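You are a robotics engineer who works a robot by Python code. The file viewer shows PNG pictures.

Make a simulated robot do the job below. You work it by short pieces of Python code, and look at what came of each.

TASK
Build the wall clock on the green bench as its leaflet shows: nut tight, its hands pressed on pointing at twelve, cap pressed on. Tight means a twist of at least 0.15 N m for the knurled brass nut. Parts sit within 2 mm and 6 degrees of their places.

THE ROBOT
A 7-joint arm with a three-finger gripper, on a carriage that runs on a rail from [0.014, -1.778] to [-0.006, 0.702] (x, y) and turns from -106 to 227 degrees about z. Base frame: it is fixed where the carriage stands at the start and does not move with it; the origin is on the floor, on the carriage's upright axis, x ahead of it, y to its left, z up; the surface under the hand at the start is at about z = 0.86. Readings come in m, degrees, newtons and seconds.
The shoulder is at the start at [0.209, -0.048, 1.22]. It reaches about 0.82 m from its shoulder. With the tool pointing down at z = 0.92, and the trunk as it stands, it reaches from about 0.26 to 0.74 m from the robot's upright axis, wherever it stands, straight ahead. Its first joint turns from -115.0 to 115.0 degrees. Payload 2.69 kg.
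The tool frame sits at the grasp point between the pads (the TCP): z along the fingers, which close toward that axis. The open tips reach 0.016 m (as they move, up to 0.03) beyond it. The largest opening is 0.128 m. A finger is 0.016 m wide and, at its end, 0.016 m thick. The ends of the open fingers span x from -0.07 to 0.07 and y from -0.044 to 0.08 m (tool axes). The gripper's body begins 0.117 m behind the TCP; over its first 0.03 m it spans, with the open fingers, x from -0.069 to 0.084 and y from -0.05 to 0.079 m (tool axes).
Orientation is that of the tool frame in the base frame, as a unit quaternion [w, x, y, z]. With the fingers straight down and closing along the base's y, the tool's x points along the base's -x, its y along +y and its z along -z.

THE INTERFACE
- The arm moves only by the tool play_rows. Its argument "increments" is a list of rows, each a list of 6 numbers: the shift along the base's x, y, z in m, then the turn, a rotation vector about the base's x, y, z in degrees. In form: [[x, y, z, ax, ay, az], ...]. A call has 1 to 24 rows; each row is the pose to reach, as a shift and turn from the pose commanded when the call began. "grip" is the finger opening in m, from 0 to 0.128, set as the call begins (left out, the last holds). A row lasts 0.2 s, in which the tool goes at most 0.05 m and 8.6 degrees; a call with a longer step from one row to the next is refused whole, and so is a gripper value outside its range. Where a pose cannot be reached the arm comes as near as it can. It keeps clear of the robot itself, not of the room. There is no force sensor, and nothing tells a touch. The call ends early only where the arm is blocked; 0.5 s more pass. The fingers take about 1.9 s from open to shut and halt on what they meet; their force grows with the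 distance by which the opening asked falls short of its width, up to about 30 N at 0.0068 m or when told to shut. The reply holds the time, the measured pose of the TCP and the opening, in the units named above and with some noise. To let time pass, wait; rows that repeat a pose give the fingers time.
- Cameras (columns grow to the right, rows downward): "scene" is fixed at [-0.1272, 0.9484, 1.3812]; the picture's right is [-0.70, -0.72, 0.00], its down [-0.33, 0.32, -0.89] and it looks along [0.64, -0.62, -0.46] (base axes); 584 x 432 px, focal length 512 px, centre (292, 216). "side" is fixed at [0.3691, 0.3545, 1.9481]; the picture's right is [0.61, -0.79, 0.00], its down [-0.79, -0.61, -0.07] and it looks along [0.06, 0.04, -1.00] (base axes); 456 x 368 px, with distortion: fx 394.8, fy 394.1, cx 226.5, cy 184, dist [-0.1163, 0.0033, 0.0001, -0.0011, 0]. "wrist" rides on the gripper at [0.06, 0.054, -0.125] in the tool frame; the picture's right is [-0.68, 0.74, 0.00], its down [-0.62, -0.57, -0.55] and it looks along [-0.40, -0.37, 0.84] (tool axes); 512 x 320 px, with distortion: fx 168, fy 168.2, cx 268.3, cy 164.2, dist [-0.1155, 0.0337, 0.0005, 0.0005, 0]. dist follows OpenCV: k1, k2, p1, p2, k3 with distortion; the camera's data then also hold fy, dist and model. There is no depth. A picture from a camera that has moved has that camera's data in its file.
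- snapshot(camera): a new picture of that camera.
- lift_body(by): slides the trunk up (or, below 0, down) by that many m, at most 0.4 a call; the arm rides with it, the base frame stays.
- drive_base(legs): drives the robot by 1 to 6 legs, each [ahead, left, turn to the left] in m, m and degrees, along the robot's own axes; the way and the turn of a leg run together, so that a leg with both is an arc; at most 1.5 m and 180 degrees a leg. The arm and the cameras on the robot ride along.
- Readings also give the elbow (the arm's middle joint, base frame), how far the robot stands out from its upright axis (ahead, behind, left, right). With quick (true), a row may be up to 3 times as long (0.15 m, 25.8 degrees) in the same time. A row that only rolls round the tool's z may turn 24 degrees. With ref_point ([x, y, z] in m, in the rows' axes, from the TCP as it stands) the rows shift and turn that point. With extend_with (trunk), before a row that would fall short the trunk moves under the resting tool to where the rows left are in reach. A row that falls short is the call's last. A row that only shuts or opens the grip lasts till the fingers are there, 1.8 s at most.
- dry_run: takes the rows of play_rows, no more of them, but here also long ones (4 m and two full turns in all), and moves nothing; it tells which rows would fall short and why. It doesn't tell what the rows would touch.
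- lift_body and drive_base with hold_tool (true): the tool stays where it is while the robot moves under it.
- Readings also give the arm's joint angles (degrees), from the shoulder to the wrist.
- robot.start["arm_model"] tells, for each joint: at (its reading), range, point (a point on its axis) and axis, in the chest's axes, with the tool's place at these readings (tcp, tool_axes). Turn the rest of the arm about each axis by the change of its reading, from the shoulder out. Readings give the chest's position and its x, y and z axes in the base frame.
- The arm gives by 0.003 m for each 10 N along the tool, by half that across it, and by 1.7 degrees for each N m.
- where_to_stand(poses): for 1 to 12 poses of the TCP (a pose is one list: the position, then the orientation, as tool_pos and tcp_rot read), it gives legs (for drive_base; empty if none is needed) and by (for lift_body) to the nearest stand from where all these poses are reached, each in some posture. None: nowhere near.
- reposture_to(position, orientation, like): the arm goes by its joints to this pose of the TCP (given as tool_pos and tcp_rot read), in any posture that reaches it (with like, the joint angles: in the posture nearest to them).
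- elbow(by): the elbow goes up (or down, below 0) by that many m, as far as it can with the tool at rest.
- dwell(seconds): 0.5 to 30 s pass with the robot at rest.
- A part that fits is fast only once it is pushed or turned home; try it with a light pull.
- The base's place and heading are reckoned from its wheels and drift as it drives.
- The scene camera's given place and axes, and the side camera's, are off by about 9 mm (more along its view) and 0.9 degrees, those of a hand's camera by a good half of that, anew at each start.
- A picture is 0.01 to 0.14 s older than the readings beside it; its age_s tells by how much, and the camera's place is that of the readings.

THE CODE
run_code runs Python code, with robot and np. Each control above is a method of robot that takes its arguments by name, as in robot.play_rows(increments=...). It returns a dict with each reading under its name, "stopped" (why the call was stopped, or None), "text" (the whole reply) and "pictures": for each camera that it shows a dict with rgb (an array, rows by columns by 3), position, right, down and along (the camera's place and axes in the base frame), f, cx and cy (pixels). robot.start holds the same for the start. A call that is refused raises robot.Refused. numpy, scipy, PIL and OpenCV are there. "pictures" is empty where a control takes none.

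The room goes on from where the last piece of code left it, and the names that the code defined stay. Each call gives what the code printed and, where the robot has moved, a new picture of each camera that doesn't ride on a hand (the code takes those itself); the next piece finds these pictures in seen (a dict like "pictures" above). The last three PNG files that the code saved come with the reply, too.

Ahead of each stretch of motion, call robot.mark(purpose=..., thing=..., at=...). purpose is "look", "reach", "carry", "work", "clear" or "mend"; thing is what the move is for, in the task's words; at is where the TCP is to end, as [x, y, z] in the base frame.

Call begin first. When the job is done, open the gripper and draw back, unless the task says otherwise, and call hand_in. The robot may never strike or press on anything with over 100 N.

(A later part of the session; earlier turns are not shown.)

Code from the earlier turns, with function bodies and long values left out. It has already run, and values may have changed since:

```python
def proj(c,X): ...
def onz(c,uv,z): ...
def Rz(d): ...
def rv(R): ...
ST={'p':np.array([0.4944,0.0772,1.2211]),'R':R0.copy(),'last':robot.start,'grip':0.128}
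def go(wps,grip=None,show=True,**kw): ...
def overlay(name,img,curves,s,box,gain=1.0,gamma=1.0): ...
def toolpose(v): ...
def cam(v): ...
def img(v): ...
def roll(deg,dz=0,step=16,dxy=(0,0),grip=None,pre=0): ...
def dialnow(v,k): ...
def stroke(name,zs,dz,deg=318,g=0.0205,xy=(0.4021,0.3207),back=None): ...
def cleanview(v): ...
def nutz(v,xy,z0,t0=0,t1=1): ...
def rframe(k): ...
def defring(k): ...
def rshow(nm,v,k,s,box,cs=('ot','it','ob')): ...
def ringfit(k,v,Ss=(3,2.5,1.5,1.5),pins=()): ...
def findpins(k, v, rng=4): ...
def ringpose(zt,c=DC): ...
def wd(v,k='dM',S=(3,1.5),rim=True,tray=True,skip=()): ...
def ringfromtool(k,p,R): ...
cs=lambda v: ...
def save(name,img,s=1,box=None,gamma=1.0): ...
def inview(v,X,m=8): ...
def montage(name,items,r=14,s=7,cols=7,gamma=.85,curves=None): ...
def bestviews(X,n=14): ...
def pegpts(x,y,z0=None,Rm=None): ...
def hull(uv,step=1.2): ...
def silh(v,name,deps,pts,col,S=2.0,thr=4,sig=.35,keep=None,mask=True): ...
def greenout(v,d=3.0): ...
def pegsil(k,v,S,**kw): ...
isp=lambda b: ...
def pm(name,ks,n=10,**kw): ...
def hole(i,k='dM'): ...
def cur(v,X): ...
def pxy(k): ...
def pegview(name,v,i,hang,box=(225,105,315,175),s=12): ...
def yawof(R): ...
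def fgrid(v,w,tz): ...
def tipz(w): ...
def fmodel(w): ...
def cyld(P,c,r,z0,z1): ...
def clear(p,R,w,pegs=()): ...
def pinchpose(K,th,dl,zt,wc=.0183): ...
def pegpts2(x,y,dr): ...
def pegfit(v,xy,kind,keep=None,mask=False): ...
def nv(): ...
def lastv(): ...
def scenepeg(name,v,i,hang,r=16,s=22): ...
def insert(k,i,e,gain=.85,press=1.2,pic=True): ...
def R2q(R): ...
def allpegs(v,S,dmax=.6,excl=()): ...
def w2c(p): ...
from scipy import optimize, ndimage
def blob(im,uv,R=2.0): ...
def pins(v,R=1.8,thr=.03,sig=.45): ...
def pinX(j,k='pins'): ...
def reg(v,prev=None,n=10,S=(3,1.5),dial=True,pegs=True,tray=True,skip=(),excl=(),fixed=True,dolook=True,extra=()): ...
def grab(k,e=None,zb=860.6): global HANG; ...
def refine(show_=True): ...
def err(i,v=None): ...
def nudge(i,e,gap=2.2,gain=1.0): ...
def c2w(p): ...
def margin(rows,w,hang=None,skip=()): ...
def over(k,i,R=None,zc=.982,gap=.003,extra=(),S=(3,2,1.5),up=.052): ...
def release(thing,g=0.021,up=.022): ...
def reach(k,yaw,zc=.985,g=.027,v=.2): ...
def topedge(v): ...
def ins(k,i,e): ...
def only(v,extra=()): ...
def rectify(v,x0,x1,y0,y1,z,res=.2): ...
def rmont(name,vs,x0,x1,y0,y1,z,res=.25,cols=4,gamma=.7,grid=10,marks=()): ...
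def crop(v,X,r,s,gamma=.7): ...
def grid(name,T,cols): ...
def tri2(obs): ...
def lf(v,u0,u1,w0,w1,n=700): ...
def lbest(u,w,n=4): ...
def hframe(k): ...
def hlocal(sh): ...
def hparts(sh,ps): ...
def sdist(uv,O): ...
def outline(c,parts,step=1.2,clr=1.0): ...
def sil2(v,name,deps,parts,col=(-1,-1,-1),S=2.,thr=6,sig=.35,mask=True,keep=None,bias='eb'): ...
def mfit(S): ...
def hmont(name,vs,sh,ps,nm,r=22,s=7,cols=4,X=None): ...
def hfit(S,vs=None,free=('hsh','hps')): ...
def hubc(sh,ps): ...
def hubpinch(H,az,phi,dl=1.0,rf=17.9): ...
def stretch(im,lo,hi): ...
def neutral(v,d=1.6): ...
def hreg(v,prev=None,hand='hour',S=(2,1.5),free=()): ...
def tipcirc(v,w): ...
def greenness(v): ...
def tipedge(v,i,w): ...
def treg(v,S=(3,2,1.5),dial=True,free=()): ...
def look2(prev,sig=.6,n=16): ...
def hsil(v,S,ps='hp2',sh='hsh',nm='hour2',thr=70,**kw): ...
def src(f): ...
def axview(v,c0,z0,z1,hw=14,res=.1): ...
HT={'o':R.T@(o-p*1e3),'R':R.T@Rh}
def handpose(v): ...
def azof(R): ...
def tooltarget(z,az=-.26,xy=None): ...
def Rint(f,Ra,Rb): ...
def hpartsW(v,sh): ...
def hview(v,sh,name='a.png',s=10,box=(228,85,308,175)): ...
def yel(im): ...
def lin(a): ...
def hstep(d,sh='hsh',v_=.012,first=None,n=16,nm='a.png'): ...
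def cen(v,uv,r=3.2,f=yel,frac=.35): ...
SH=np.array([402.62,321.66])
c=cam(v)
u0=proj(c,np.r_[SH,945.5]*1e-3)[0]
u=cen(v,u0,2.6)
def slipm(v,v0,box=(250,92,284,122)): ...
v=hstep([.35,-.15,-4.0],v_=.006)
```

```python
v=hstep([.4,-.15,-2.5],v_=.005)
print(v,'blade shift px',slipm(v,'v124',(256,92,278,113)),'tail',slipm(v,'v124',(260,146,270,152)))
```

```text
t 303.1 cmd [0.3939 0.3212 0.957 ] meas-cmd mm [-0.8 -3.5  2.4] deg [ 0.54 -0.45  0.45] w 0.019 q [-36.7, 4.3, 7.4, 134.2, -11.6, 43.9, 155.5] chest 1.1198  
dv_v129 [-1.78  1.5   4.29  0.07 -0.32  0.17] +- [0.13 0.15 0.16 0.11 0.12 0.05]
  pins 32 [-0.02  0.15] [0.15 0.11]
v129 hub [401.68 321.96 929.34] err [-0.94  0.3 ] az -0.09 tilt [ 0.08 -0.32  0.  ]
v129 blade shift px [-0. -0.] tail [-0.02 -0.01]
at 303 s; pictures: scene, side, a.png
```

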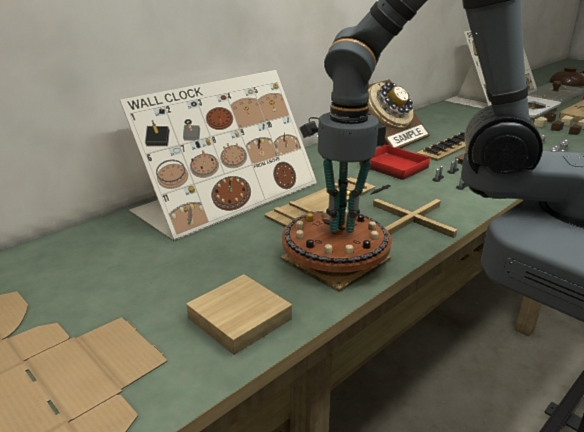

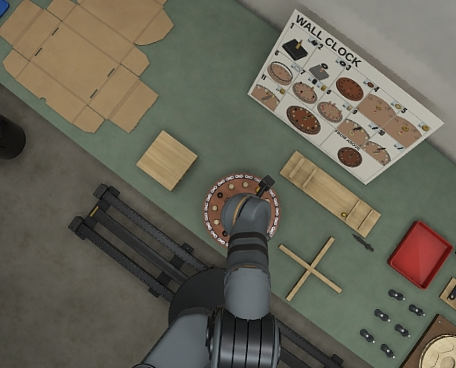

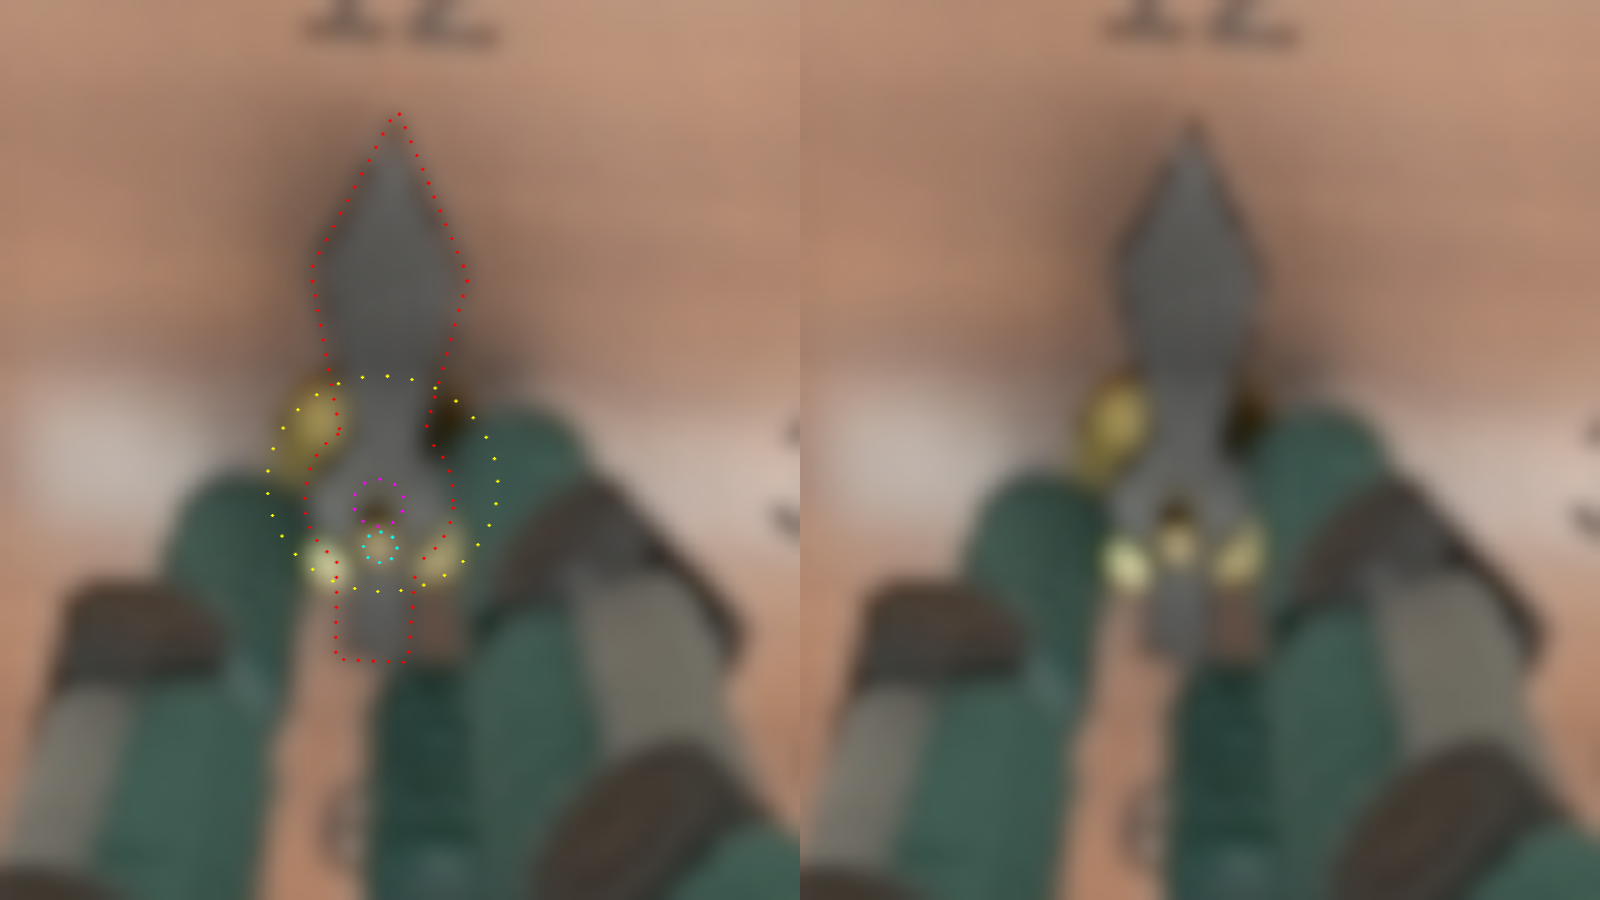

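```python
from scipy.optimize import least_squares
def slipm(v,v0,box,ch=0):
    a=np.asarray(img(v),np.float64)[...,ch]; b=np.asarray(img(v0),np.float64)[...,ch]; x0,y0,x1,y1=box
    a=ndimage.spline_filter(a[y0-10:y1+10,x0-10:x1+10]); yy,xx=np.mgrid[10:10+y1-y0,10:10+x1-x0].astype(float)
    def f(p): 
        w=ndimage.map_coordinates(a,[yy+p[1],xx+p[0]],order=3,prefilter=False); return (p[2]*w+p[3]+p[4]*(yy-yy.mean())+p[5]*(xx-xx.mean())-b[y0:y1,x0:x1]).ravel()
    return least_squares(f,[0.01,0.01,1,0,0,0],loss='soft_l1',f_scale=3).x[:2].round(2)
for w_ in ('v125','v126','v127','v128','v129'):
    print(w_,'blade',slipm(w_,'v124',(257,93,277,112)),'tail',slipm(w_,'v124',(260,145,270,151)),'lfinger',slipm(w_,'v124',(240,128,254,140)),'rfinger',slipm(w_,'v124',(280,122,292,134)))
c=cam('v129'); o,Rh=handpose('v129')
for nm,X in (('blade',o+Rh@[30,0,3]),('tail',o+Rh@[-17,0,3])): print(nm,'px per mm up',(proj(c,(X+[0,0,1])*1e-3)-proj(c,X*1e-3)).round(2),'per mm x',(proj(c,(X+[1,0,0])*1e-3)-proj(c,X*1e-3)).round(2))
grid('a.png',[overlay(None,img(w_),[],8,(240,88,292,160),gamma=.7) for w_ in ('v126','v127','v128','v129')],4)
```

```text
v125 blade [ 0.05 -0.09] tail [-0.03  0.06] lfinger [-0.04 -0.01] rfinger [0.04 0.01]
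v126 blade [-0.02 -0.46] tail [-0.05  0.03] lfinger [-0.04 -0.06] rfinger [-0.02 -0.04]
v127 blade [-0.04 -0.73] tail [ 0.07 -0.44] lfinger [-0.03 -0.17] rfinger [-0.07 -0.21]
v128 blade [-0.02 -0.72] tail [-0.06 -0.23] lfinger [-0.01 -0.2 ] rfinger [-0.13 -0.12]
v129 blade [-0.22 -0.71] tail [-0.45  0.1 ] lfinger [-0.04 -0.27] rfinger [-0.27 -0.32]
blade px per mm up [[-0.01  0.25]] per mm x [[ 0.05 -1.07]]
tail px per mm up [[-0.02  0.43]] per mm x [[ 0.04 -0.83]]
at 303 s; pictures: a.png
```

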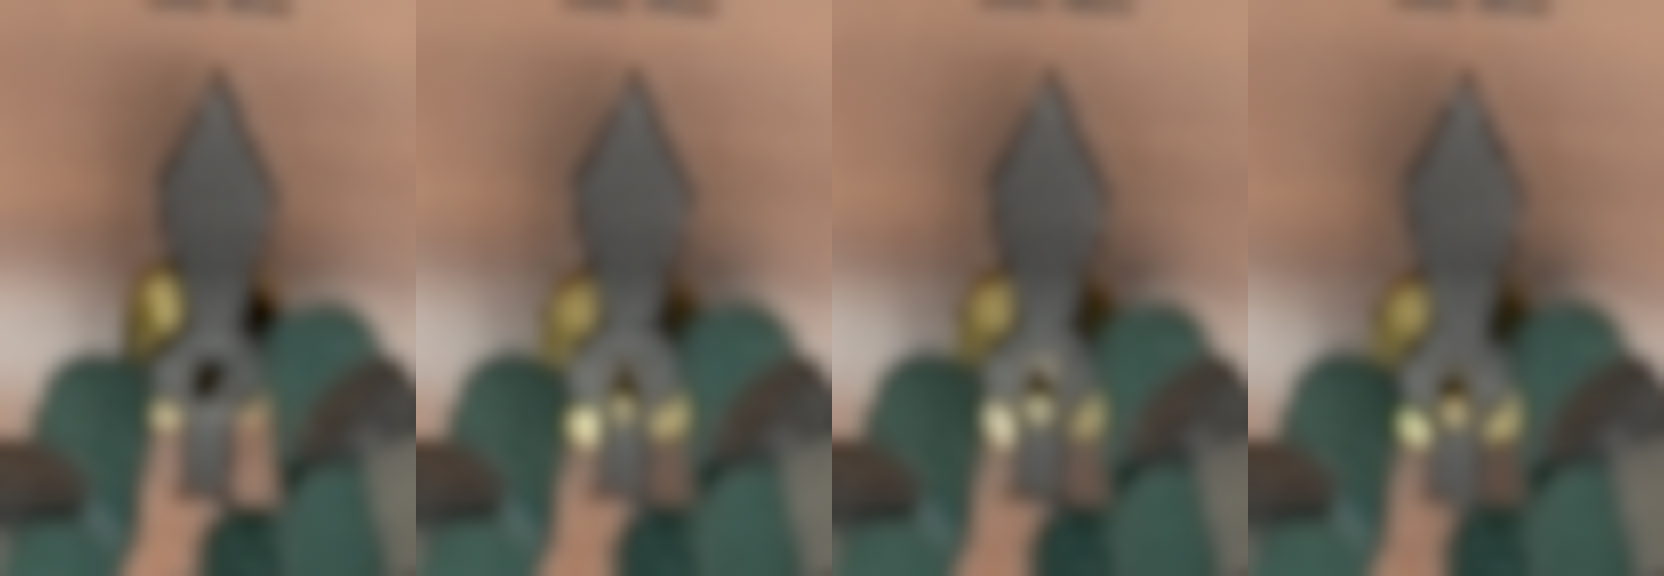

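```python
v=hstep([-.6,.15,6.3],v_=.008)
for w_ in (v,):
    print(w_,'blade',slipm(w_,'v129',(257,93,277,112)),'tail',slipm(w_,'v129',(260,145,270,151)),'lfinger',slipm(w_,'v129',(240,128,254,140)),'rfinger',slipm(w_,'v129',(280,122,292,134)))
grid('b.png',[overlay(None,img(w_),[],8,(240,88,292,160),gamma=.7) for w_ in ('v127','v128','v129',v)],4)
```

```text
t 304.5 cmd [0.3933 0.3214 0.9633] meas-cmd mm [-0.3 -3.7 -3.3] deg [ 0.37 -0.03  0.34] w 0.019 q [-36.7, 4.3, 7.4, 133.7, -11.8, 45.0, 155.2] chest 1.1192  
dv_v130 [-0.89  1.42 -1.5   0.04 -0.06  0.11] +- [0.14 0.16 0.18 0.11 0.13 0.05]
  pins 30 [-0.    0.03] [0.19 0.17]
v130 hub [401.83 322.01 929.81] err [-0.79  0.35] az -0.15 tilt [ 0.04 -0.06  0.  ]
v130 blade [0.05 0.25] tail [0.07 0.19] lfinger [-0.04  0.26] rfinger [0.16 0.24]
at 305 s; pictures: scene, side, a.png, b.png
```

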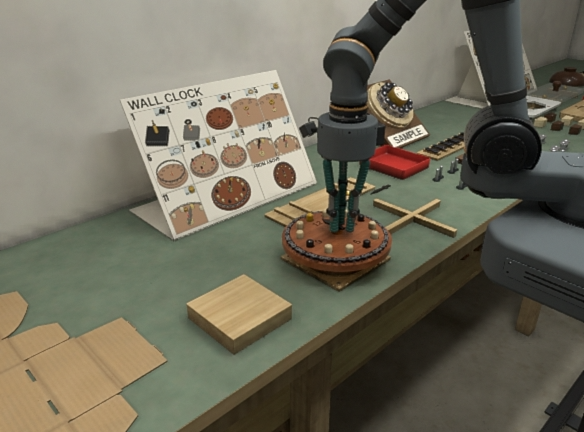

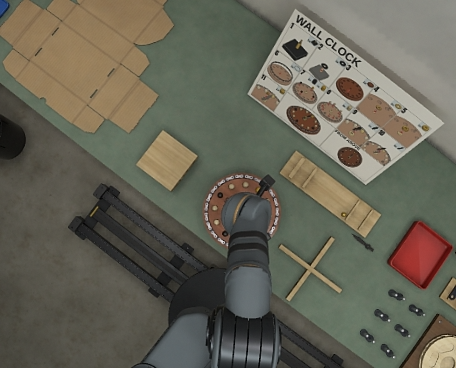

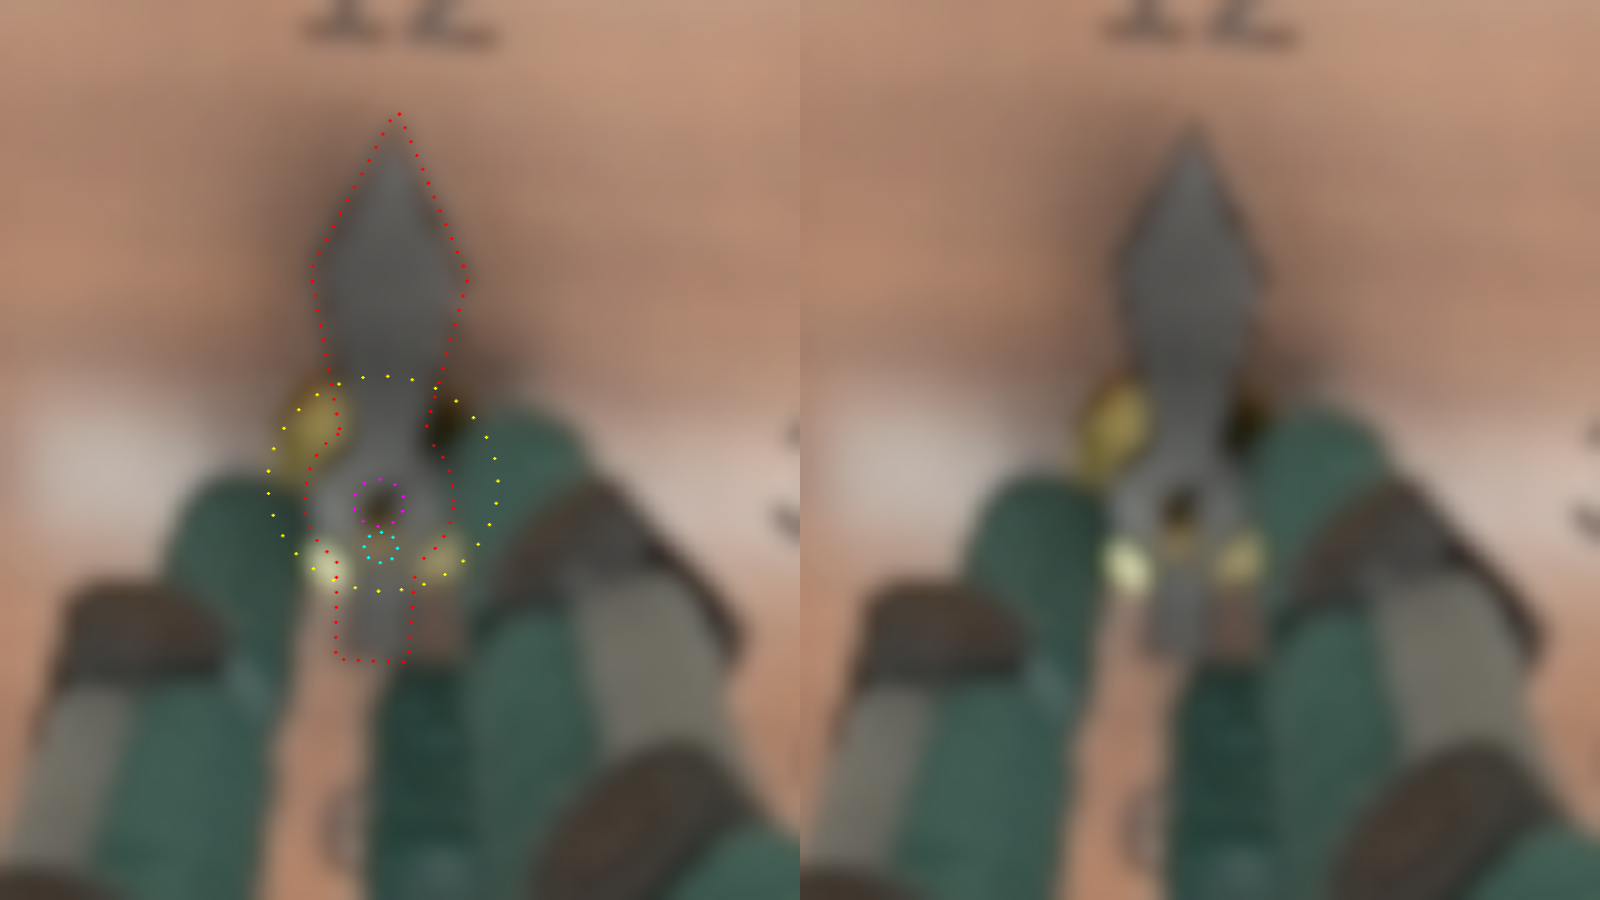

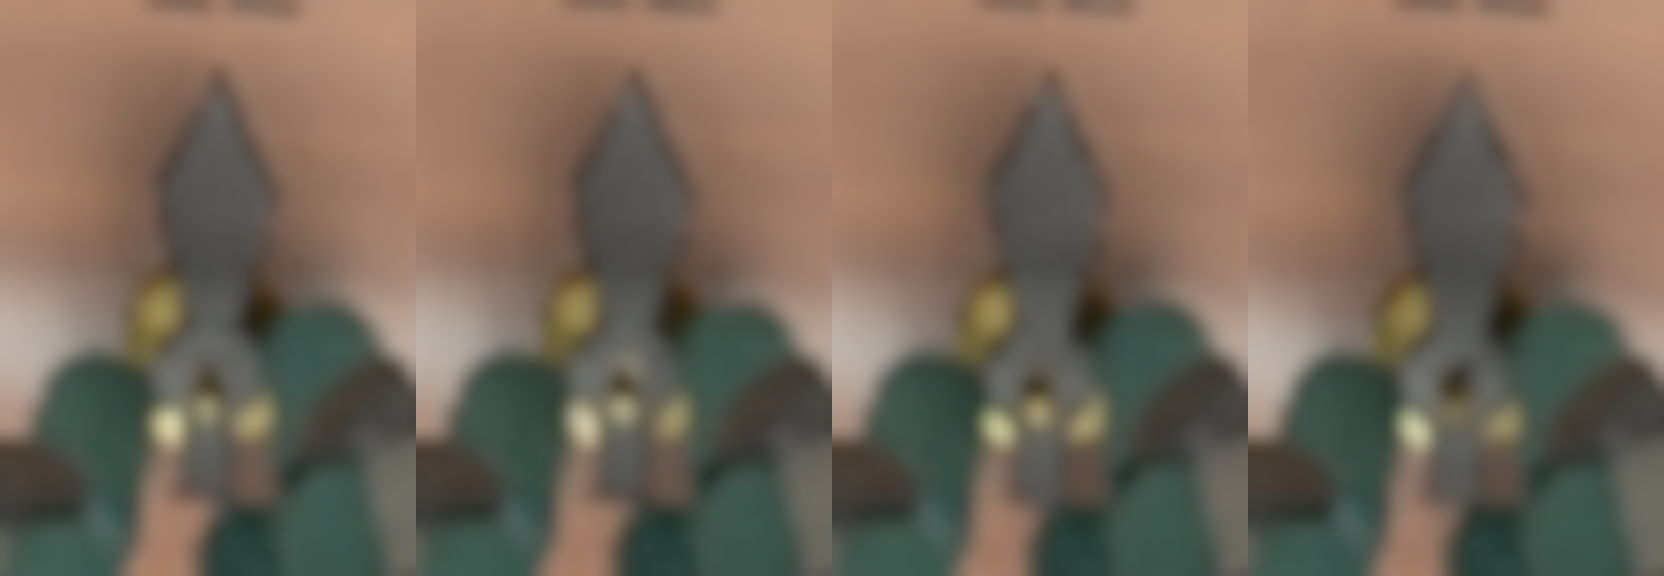

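```python
v=hstep([-1.0,.45,.3],v_=.004)
for w_ in (v,):
    print(w_,'blade',slipm(w_,'v130',(257,93,277,112)),'tail',slipm(w_,'v130',(260,145,270,151)),'lfinger',slipm(w_,'v130',(240,128,254,140)),'rfinger',slipm(w_,'v130',(280,122,292,134)))
```

```text
t 305.4 cmd [0.3923 0.3218 0.9636] meas-cmd mm [ 0.8 -4.  -0.9] deg [ 0.39 -0.39  0.44] w 0.019 q [-36.8, 4.3, 6.9, 133.9, -12.1, 45.0, 155.5] chest 1.1194  
dv_v131 [ 0.2   1.    0.14 -0.01 -0.22  0.11] +- [0.14 0.16 0.16 0.11 0.13 0.05]
  pins 31 [-0.01  0.08] [0.13 0.13]
v131 hub [402.   321.99 931.78] err [-0.62  0.33] az -0.15 tilt [-0.01 -0.22 -0.  ]
v131 blade [ 0.05 -0.21] tail [ 0.01 -0.16] lfinger [ 0.12 -0.23] rfinger [ 0.02 -0.01]
at 305 s; pictures: scene, side, a.png
```

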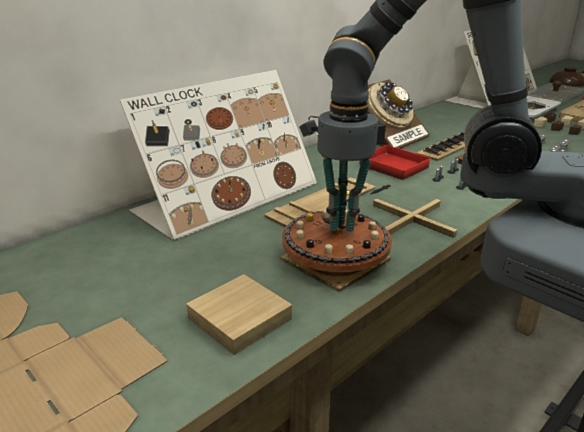

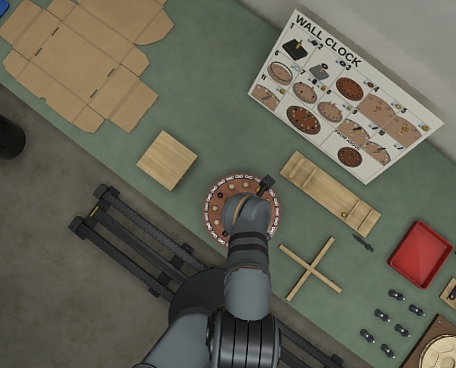

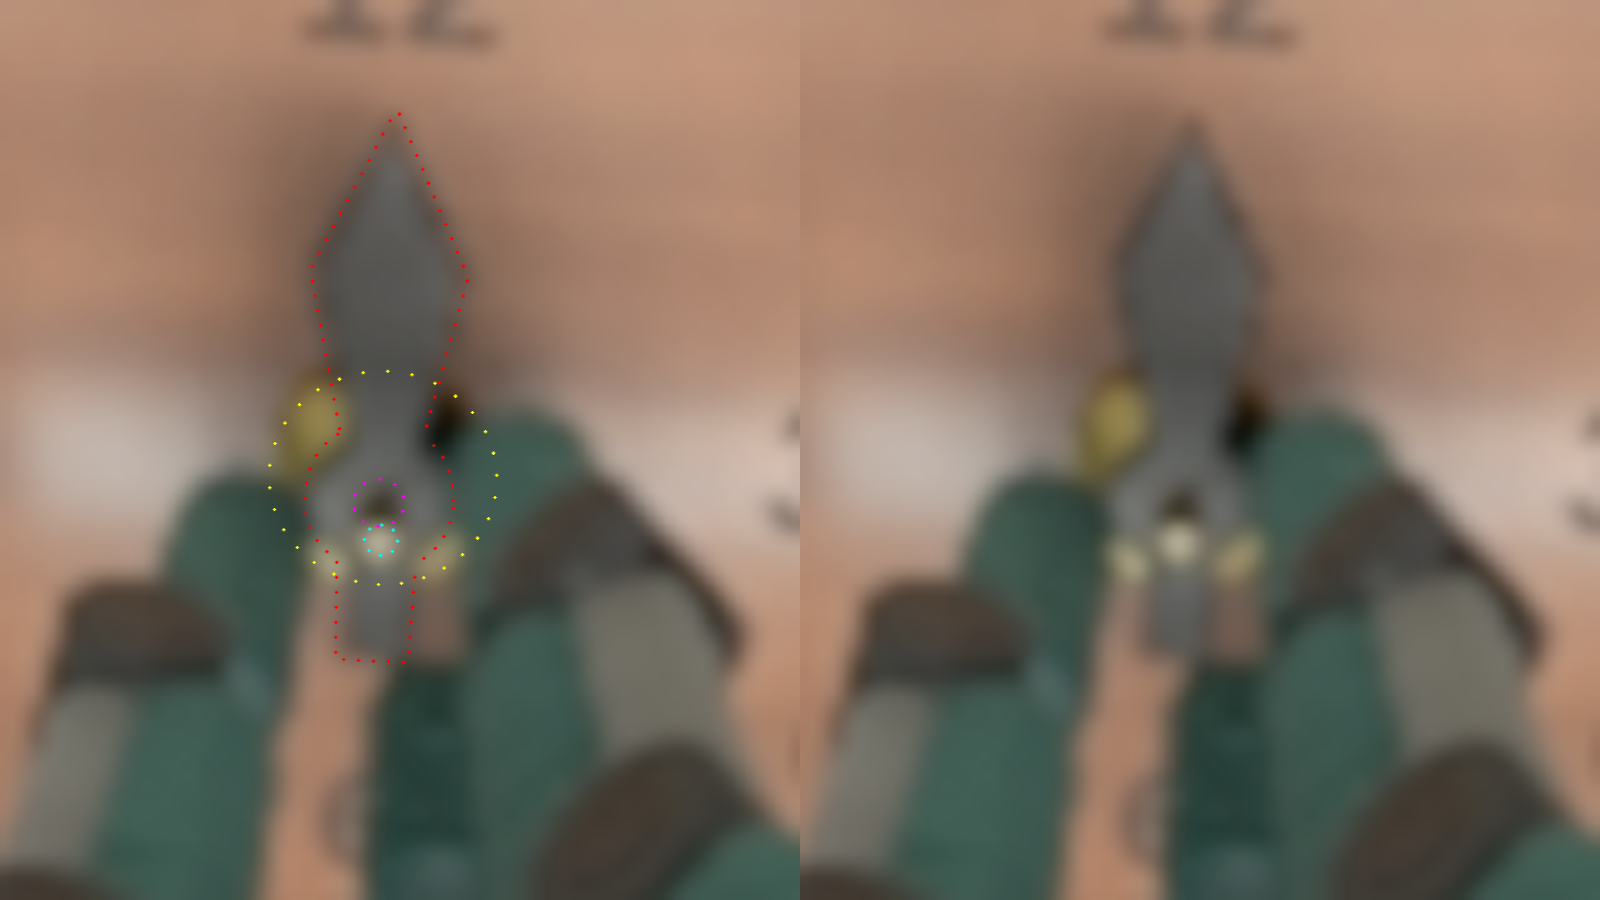

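```python
print('131 vs 127','blade',slipm('v131','v127',(257,93,277,112)),'tail',slipm('v131','v127',(260,145,270,151)),'lfinger',slipm('v131','v127',(240,128,254,140)),'rfinger',slipm('v131','v127',(280,122,292,134)))
vs=['v126','v127','v128','v129','v130','v131']
u=proj(cam('scene'),[.415,.3216,.933])[0]; print(u)
x0,y0=int(u[0])-20,int(u[1])-16
T=[overlay(None,img('scene@'+w_),[],12,(x0,y0,x0+44,y0+32),gamma=.7) for w_ in vs]
grid('a.png',T,3)
D=[np.clip(128+4*(np.asarray(img('scene@'+b),np.float32)-np.asarray(img('scene@'+a),np.float32)),0,255) for a,b in zip(vs[:-1]+['v127'],vs[1:]+['v131'])]
grid('b.png',[overlay(None,d,[],12,(x0,y0,x0+44,y0+32)) for d in D],3)
D=[np.clip(128+4*(np.asarray(img(b),np.float32)-np.asarray(img(a),np.float32)),0,255) for a,b in zip(vs[1:-1]+['v127'],vs[2:]+['v131'])]
grid('c.png',[overlay(None,d,[],6,(236,80,296,165)) for d in D],5)
```

```text
131 vs 127 blade [-0.04  0.15] tail [-0.13  0.31] lfinger [ 0.05 -0.04] rfinger [0.02 0.12]
[331.4059 224.0637]
at 305 s; pictures: a.png, b.png, c.png
```

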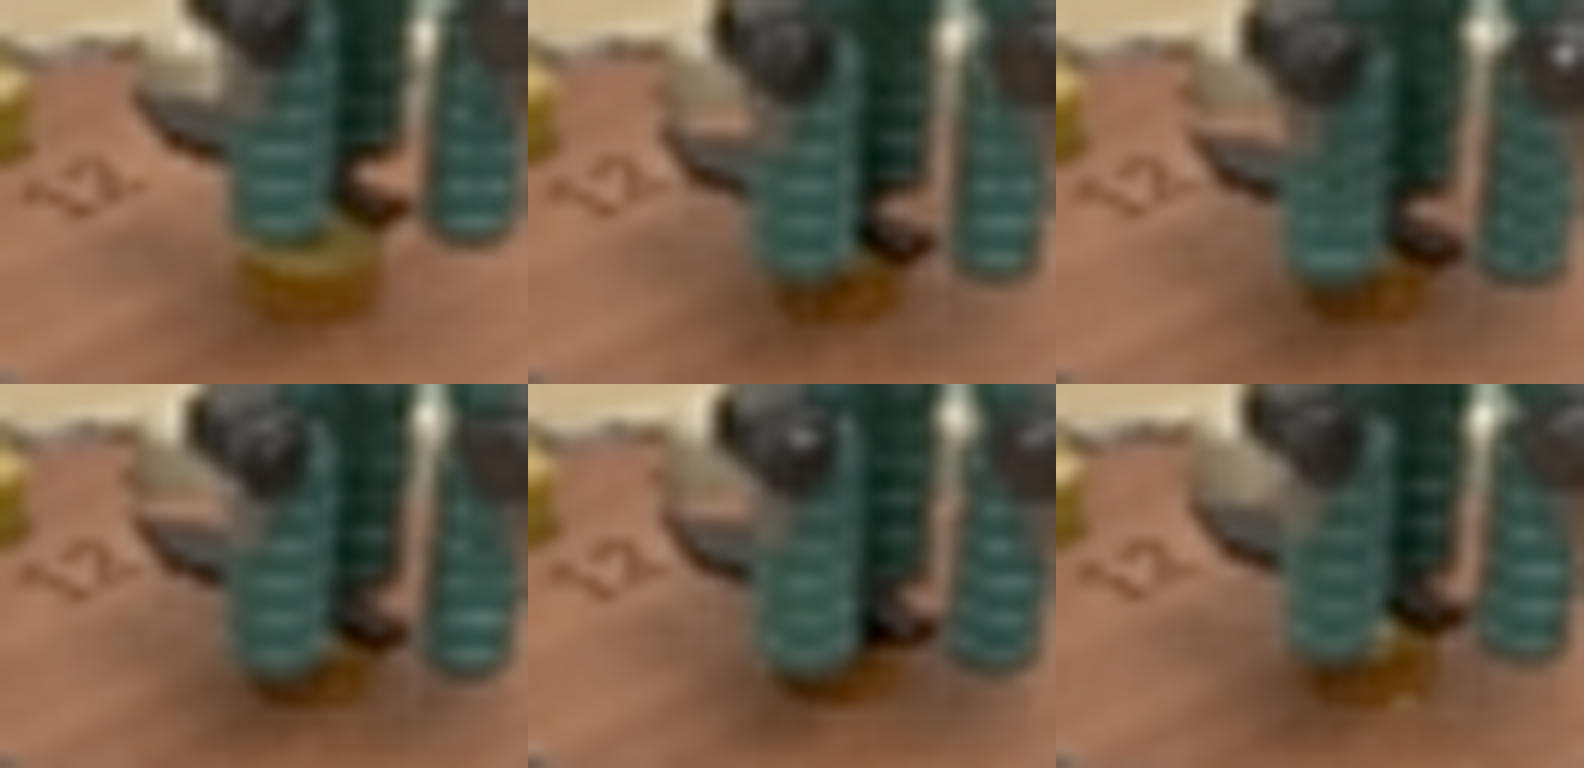

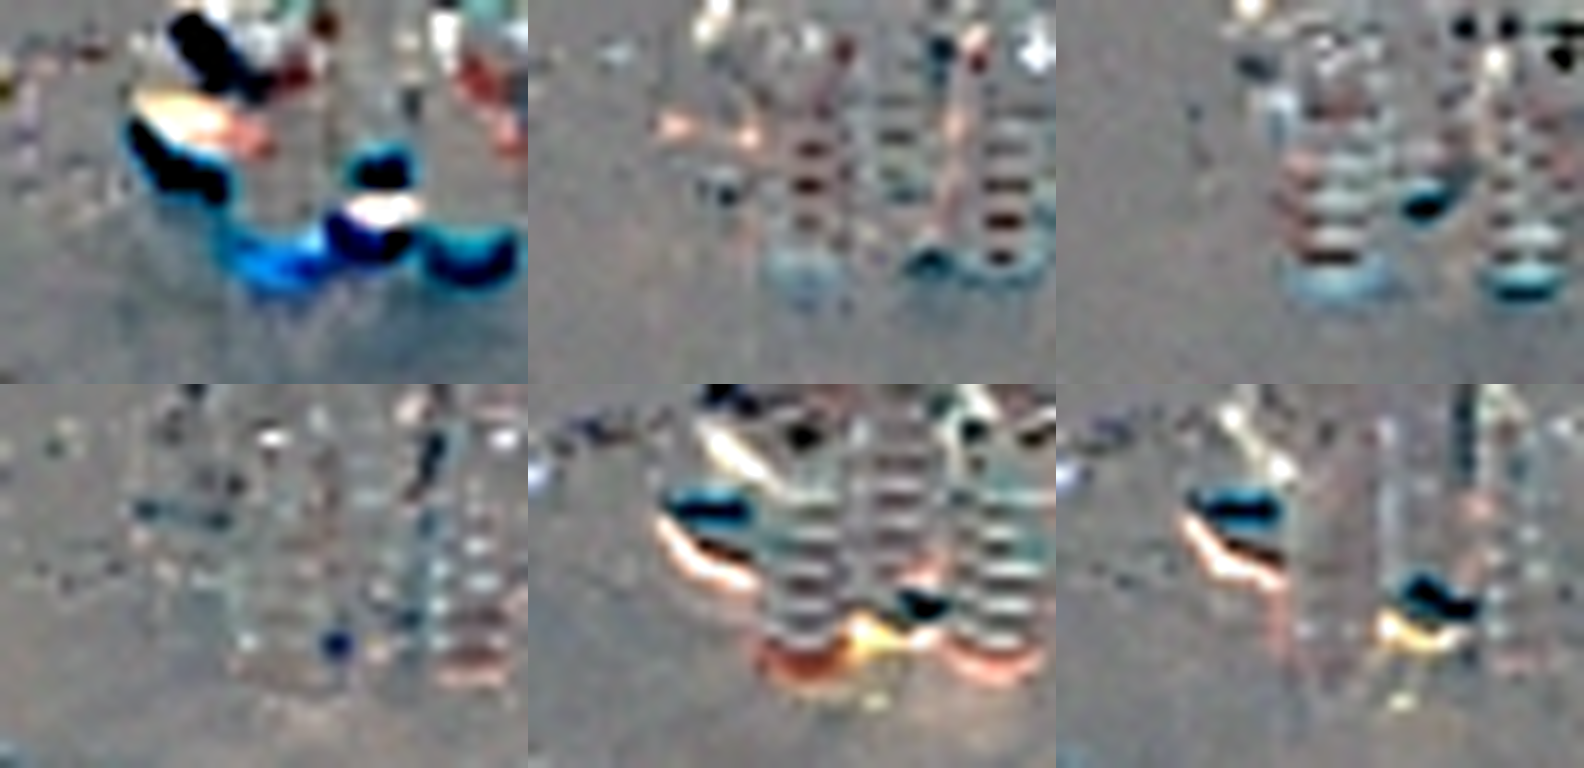

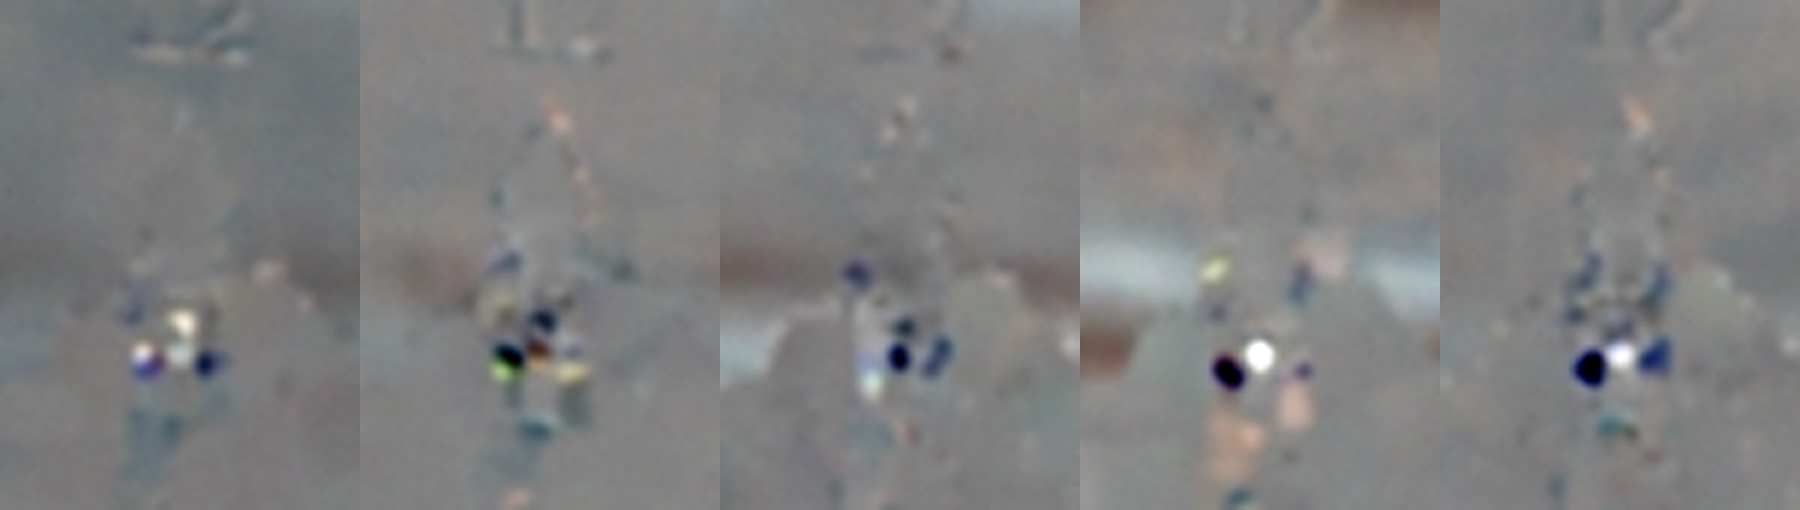

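```python
p,R=toolpose('v131'); HT0=dict(HT)
HT['o']=R.T@(np.r_[SH,933.9]-p*1e3); print(HT['o'].round(2))   # hub centred on the sleeve, 2 mm above its seat (about 931.7)
robot.mark(purpose='mend',thing='hour hand',at=[float(x) for x in ST['p']+[0,0,.0145]])
v=hstep([0,0,14.5],v_=.025)
c=cam(v); o,Rh=handpose(v); u=cen(v,(266,134.5),4); print('blob',u.round(2),'hole mid',proj(c,(o+[0,0,1.5])*1e-3)[0].round(2),'tip',proj(c,np.r_[SH,945.5]*1e-3)[0].round(2))
```

```text
[ 8.16  5.16 28.33]
t 306.7 cmd [0.3923 0.3218 0.9781] meas-cmd mm [ 0.  -4.  -0.9] deg [ 0.39 -0.39  0.44] w 0.019 q [-36.8, 4.0, 4.7, 132.2, -13.4, 49.5, 154.4] chest 1.1193  
dv_v132 [-0.53  1.46  0.1   0.08 -0.09  0.1 ] +- [0.18 0.2  0.19 0.12 0.13 0.06]
  pins 28 [0.   0.07] [0.13 0.12]
v132 hub [401.79 322.09 948.34] err [-0.83  0.43] az -0.16 tilt [ 0.08 -0.09  0.  ]
blob [265.48 134.79] hole mid [265.73 134.49] tip [266.24 132.14]
at 307 s; pictures: scene, side, a.png
```

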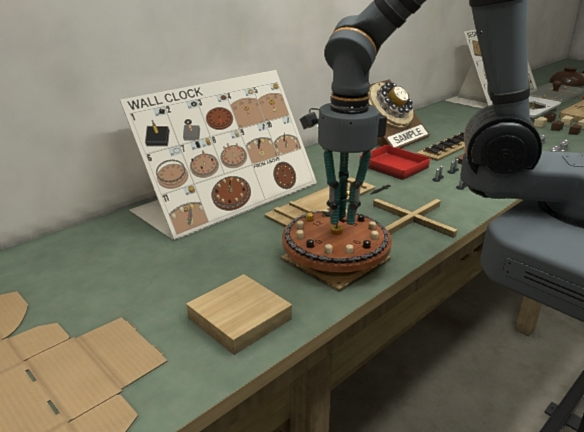

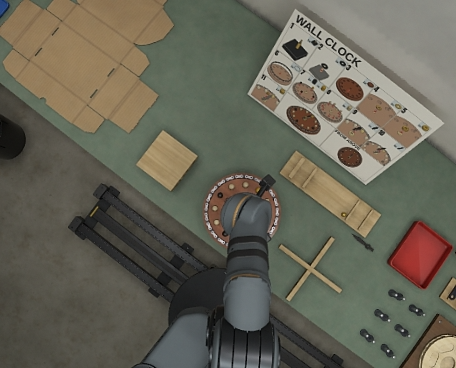

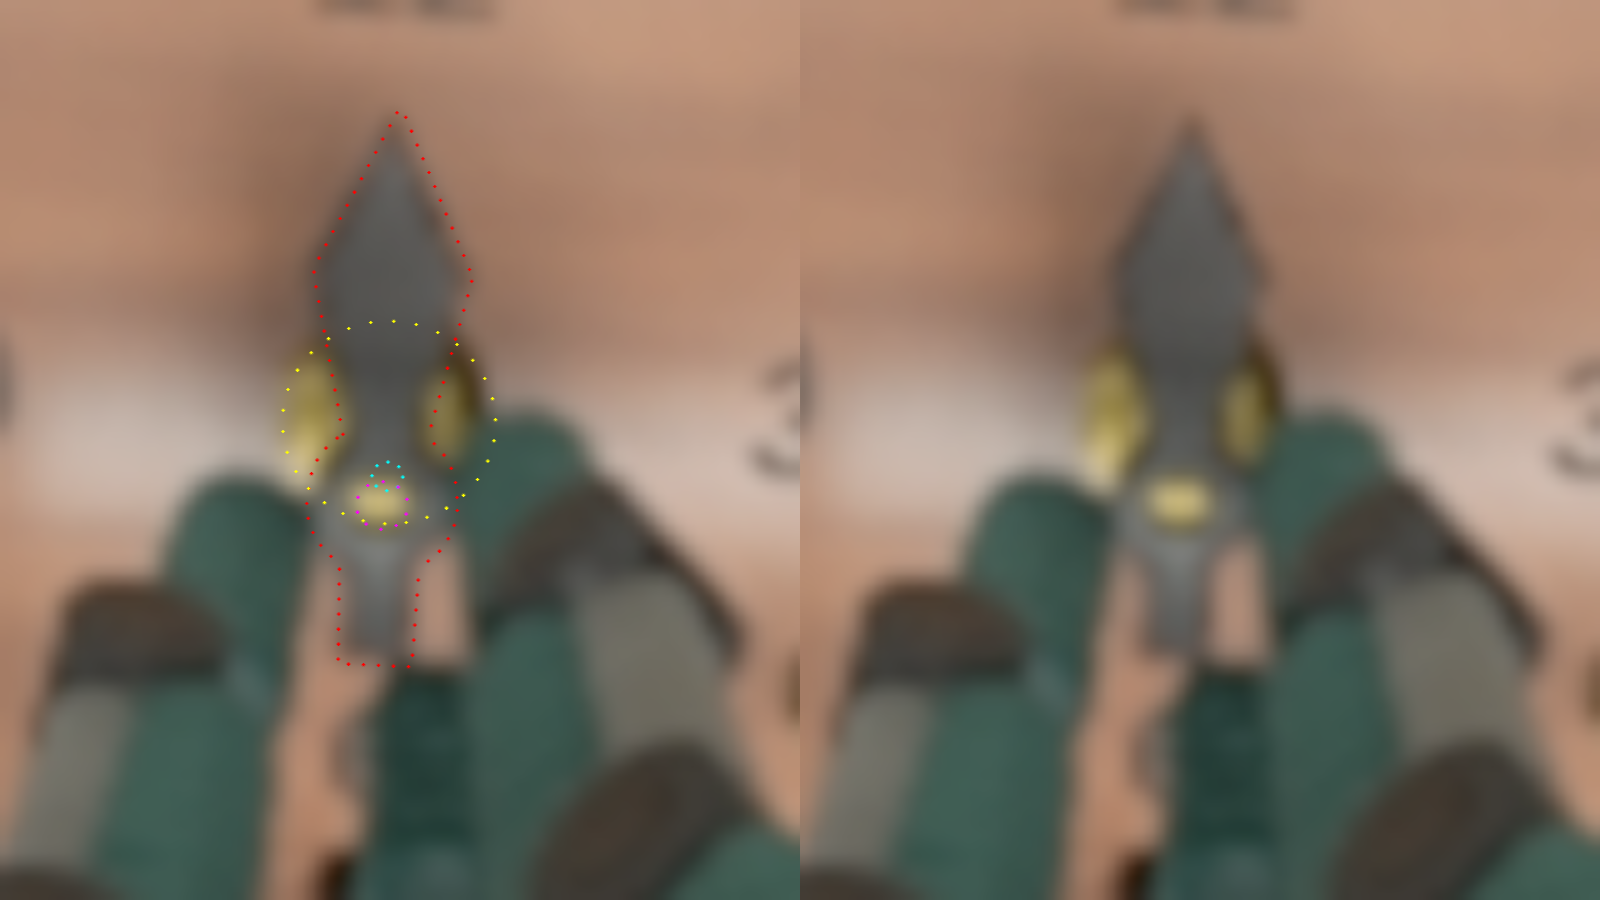

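```python
c=cam('v132'); o,Rh=handpose('v132'); X=onz(c,u,o[2]*1e-3+.0015)*1e3; p,R=toolpose('v132')
HT['o']=HT['o']+R.T@np.r_[(X-o)[:2]*.6,0]; o,Rh=handpose('v132'); e=o[:2]-SH; print(e.round(2))
robot.mark(purpose='work',thing='hour hand',at=[float(x) for x in ST['p']+[-e[0]*1e-3,-e[1]*1e-3,-.0166]])
v=hstep([-e[0]*.9,-e[1]*.9,-5.3],first=-1)
c=cam(v); u0=proj(c,np.r_[SH,945.5]*1e-3)[0]; u=cen(v,u0,3); print('tip',u0.round(2),u.round(2),(onz(c,u,.9455)*1e3).round(2))
```

```text
[-1.03  0.58]
t 307.9 cmd [0.3932 0.3213 0.9728] meas-cmd mm [ 0.6 -5.1 -0.3] deg [ 0.39 -0.39  0.44] w 0.019 q [-36.7, 4.2, 5.5, 132.8, -12.9, 47.9, 154.6] chest 1.1193  
dv_v133 [-0.2   0.83  0.58 -0.01 -0.13  0.12] +- [0.16 0.19 0.18 0.12 0.13 0.06]
  pins 29 [0.01 0.07] [0.15 0.14]
v133 hub [402.89 321.07 943.52] err [ 0.27 -0.59] az -0.14 tilt [-0.01 -0.13 -0.  ]
tip [264.99 135.07] [266.07 134.9 ] [402.85 320.57 945.5 ]
at 308 s; pictures: scene, side, a.png
```

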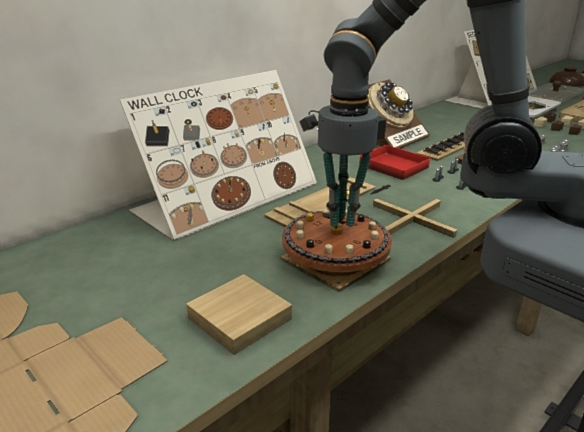

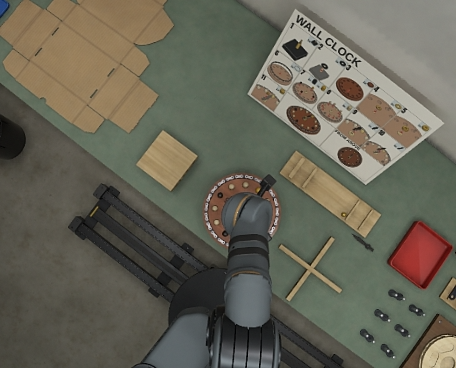

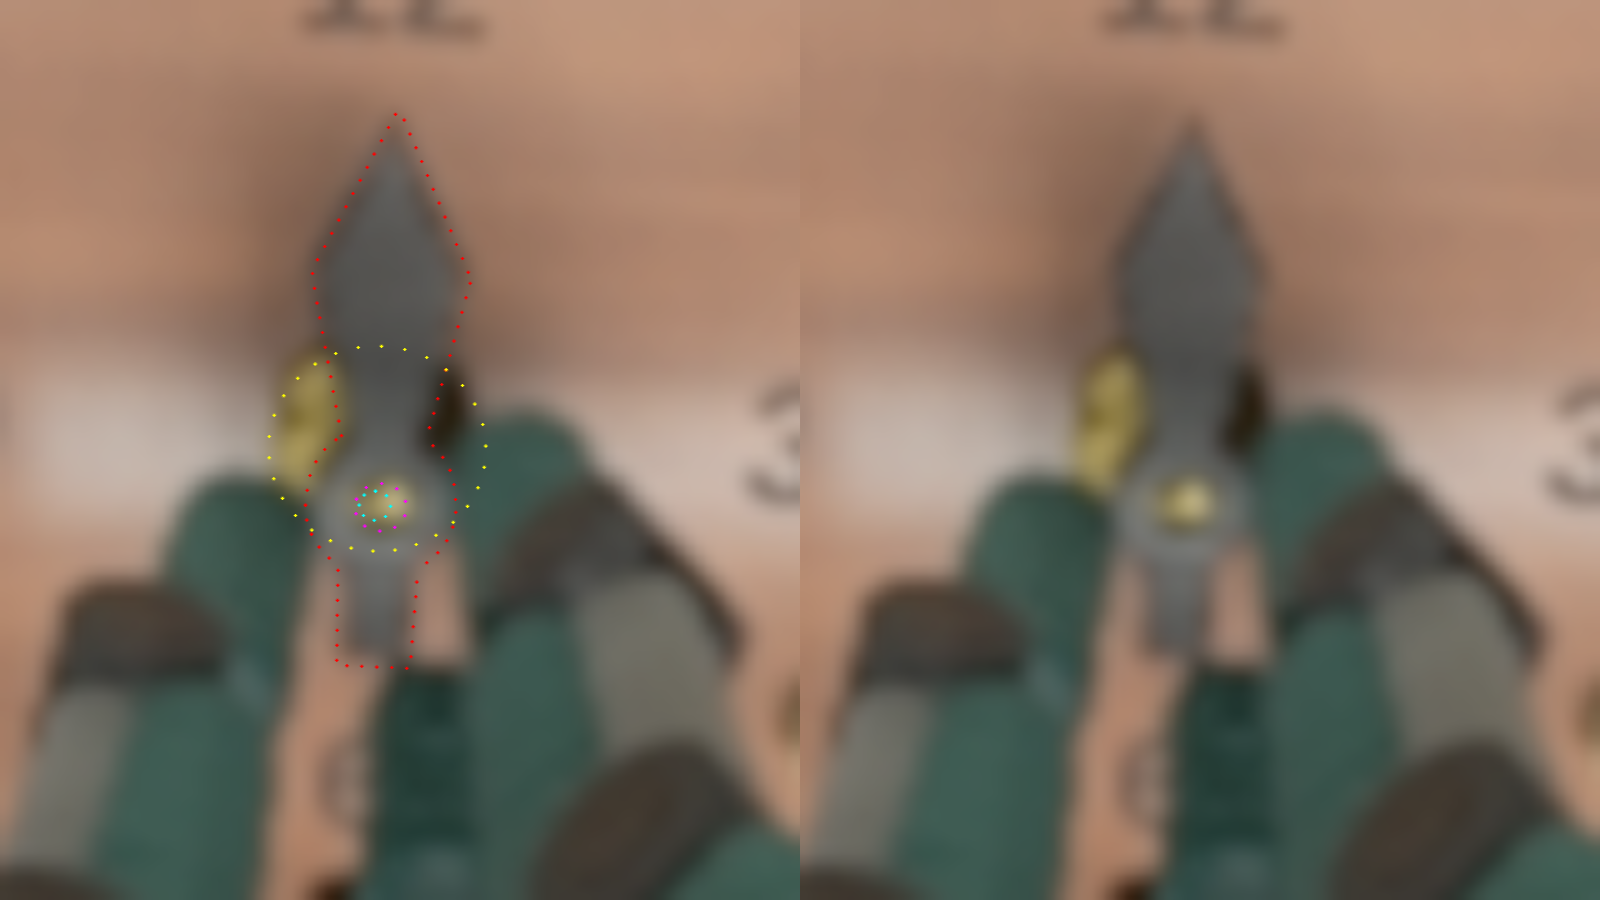

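```python
p0=ST['p'].copy(); d=np.array([-.2,.45,0])*1e-3; pv=lastv()
go([(p0+d+[0,0,-.003],None,.01),(p0+d+[0,0,-.0095],None,.014),(p0+d+[0,0,-.0158],None,.007)])
def hlook(pv,sh,nm='a.png',n=16,box=(228,85,308,175)):
    v=nv(); reg(v,prev=pv,n=n,S=(3,2,1.5),pegs=False,tray=False)
    o,Rh=handpose(v); print(v,'hub',o.round(2),'err',(o[:2]-SH).round(2),'az',azof(Rh).round(2),'tilt',rv(Rh@Rz(azof(Rh)).T).round(2))
    hview(v,sh,nm,box=box); return v
v=hlook(pv,'hsh')
def scn(vs,name='b.png',ref=None):
    u=proj(cam('scene'),[.415,.3216,.933])[0]; x0,y0=int(u[0])-26,int(u[1])-18; box=(x0,y0,x0+50,y0+34)
    T=[overlay(None,img('scene@'+w_),[],10,box,gamma=.7) for w_ in vs]
    D=[overlay(None,np.clip(128+4*(np.asarray(img('scene@'+vs[-1]),np.float32)-np.asarray(img('scene@'+a),np.float32)),0,255),[],10,box) for a in vs]
    grid(name,T+D,len(vs))
scn(['v128','v129',v])
```

```text
t 310.1 cmd [0.393  0.3218 0.957 ] meas-cmd mm [-0.6 -4.1  1.8] deg [ 0.48 -0.6   0.34] w 0.019 q [-37.1, 4.7, 7.3, 134.4, -11.8, 43.7, 155.8] chest 1.12  
dv_v134 [-0.88  1.05  4.02  0.01 -0.34  0.08] +- [0.13 0.16 0.16 0.11 0.13 0.05]
  pins 31 [-0.02  0.15] [0.13 0.12]
v134 hub [402.13 321.81 931.2 ] err [-0.49  0.15] az -0.19 tilt [ 0.01 -0.34  0.  ]
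at 310 s; pictures: scene, side, a.png, b.png
```

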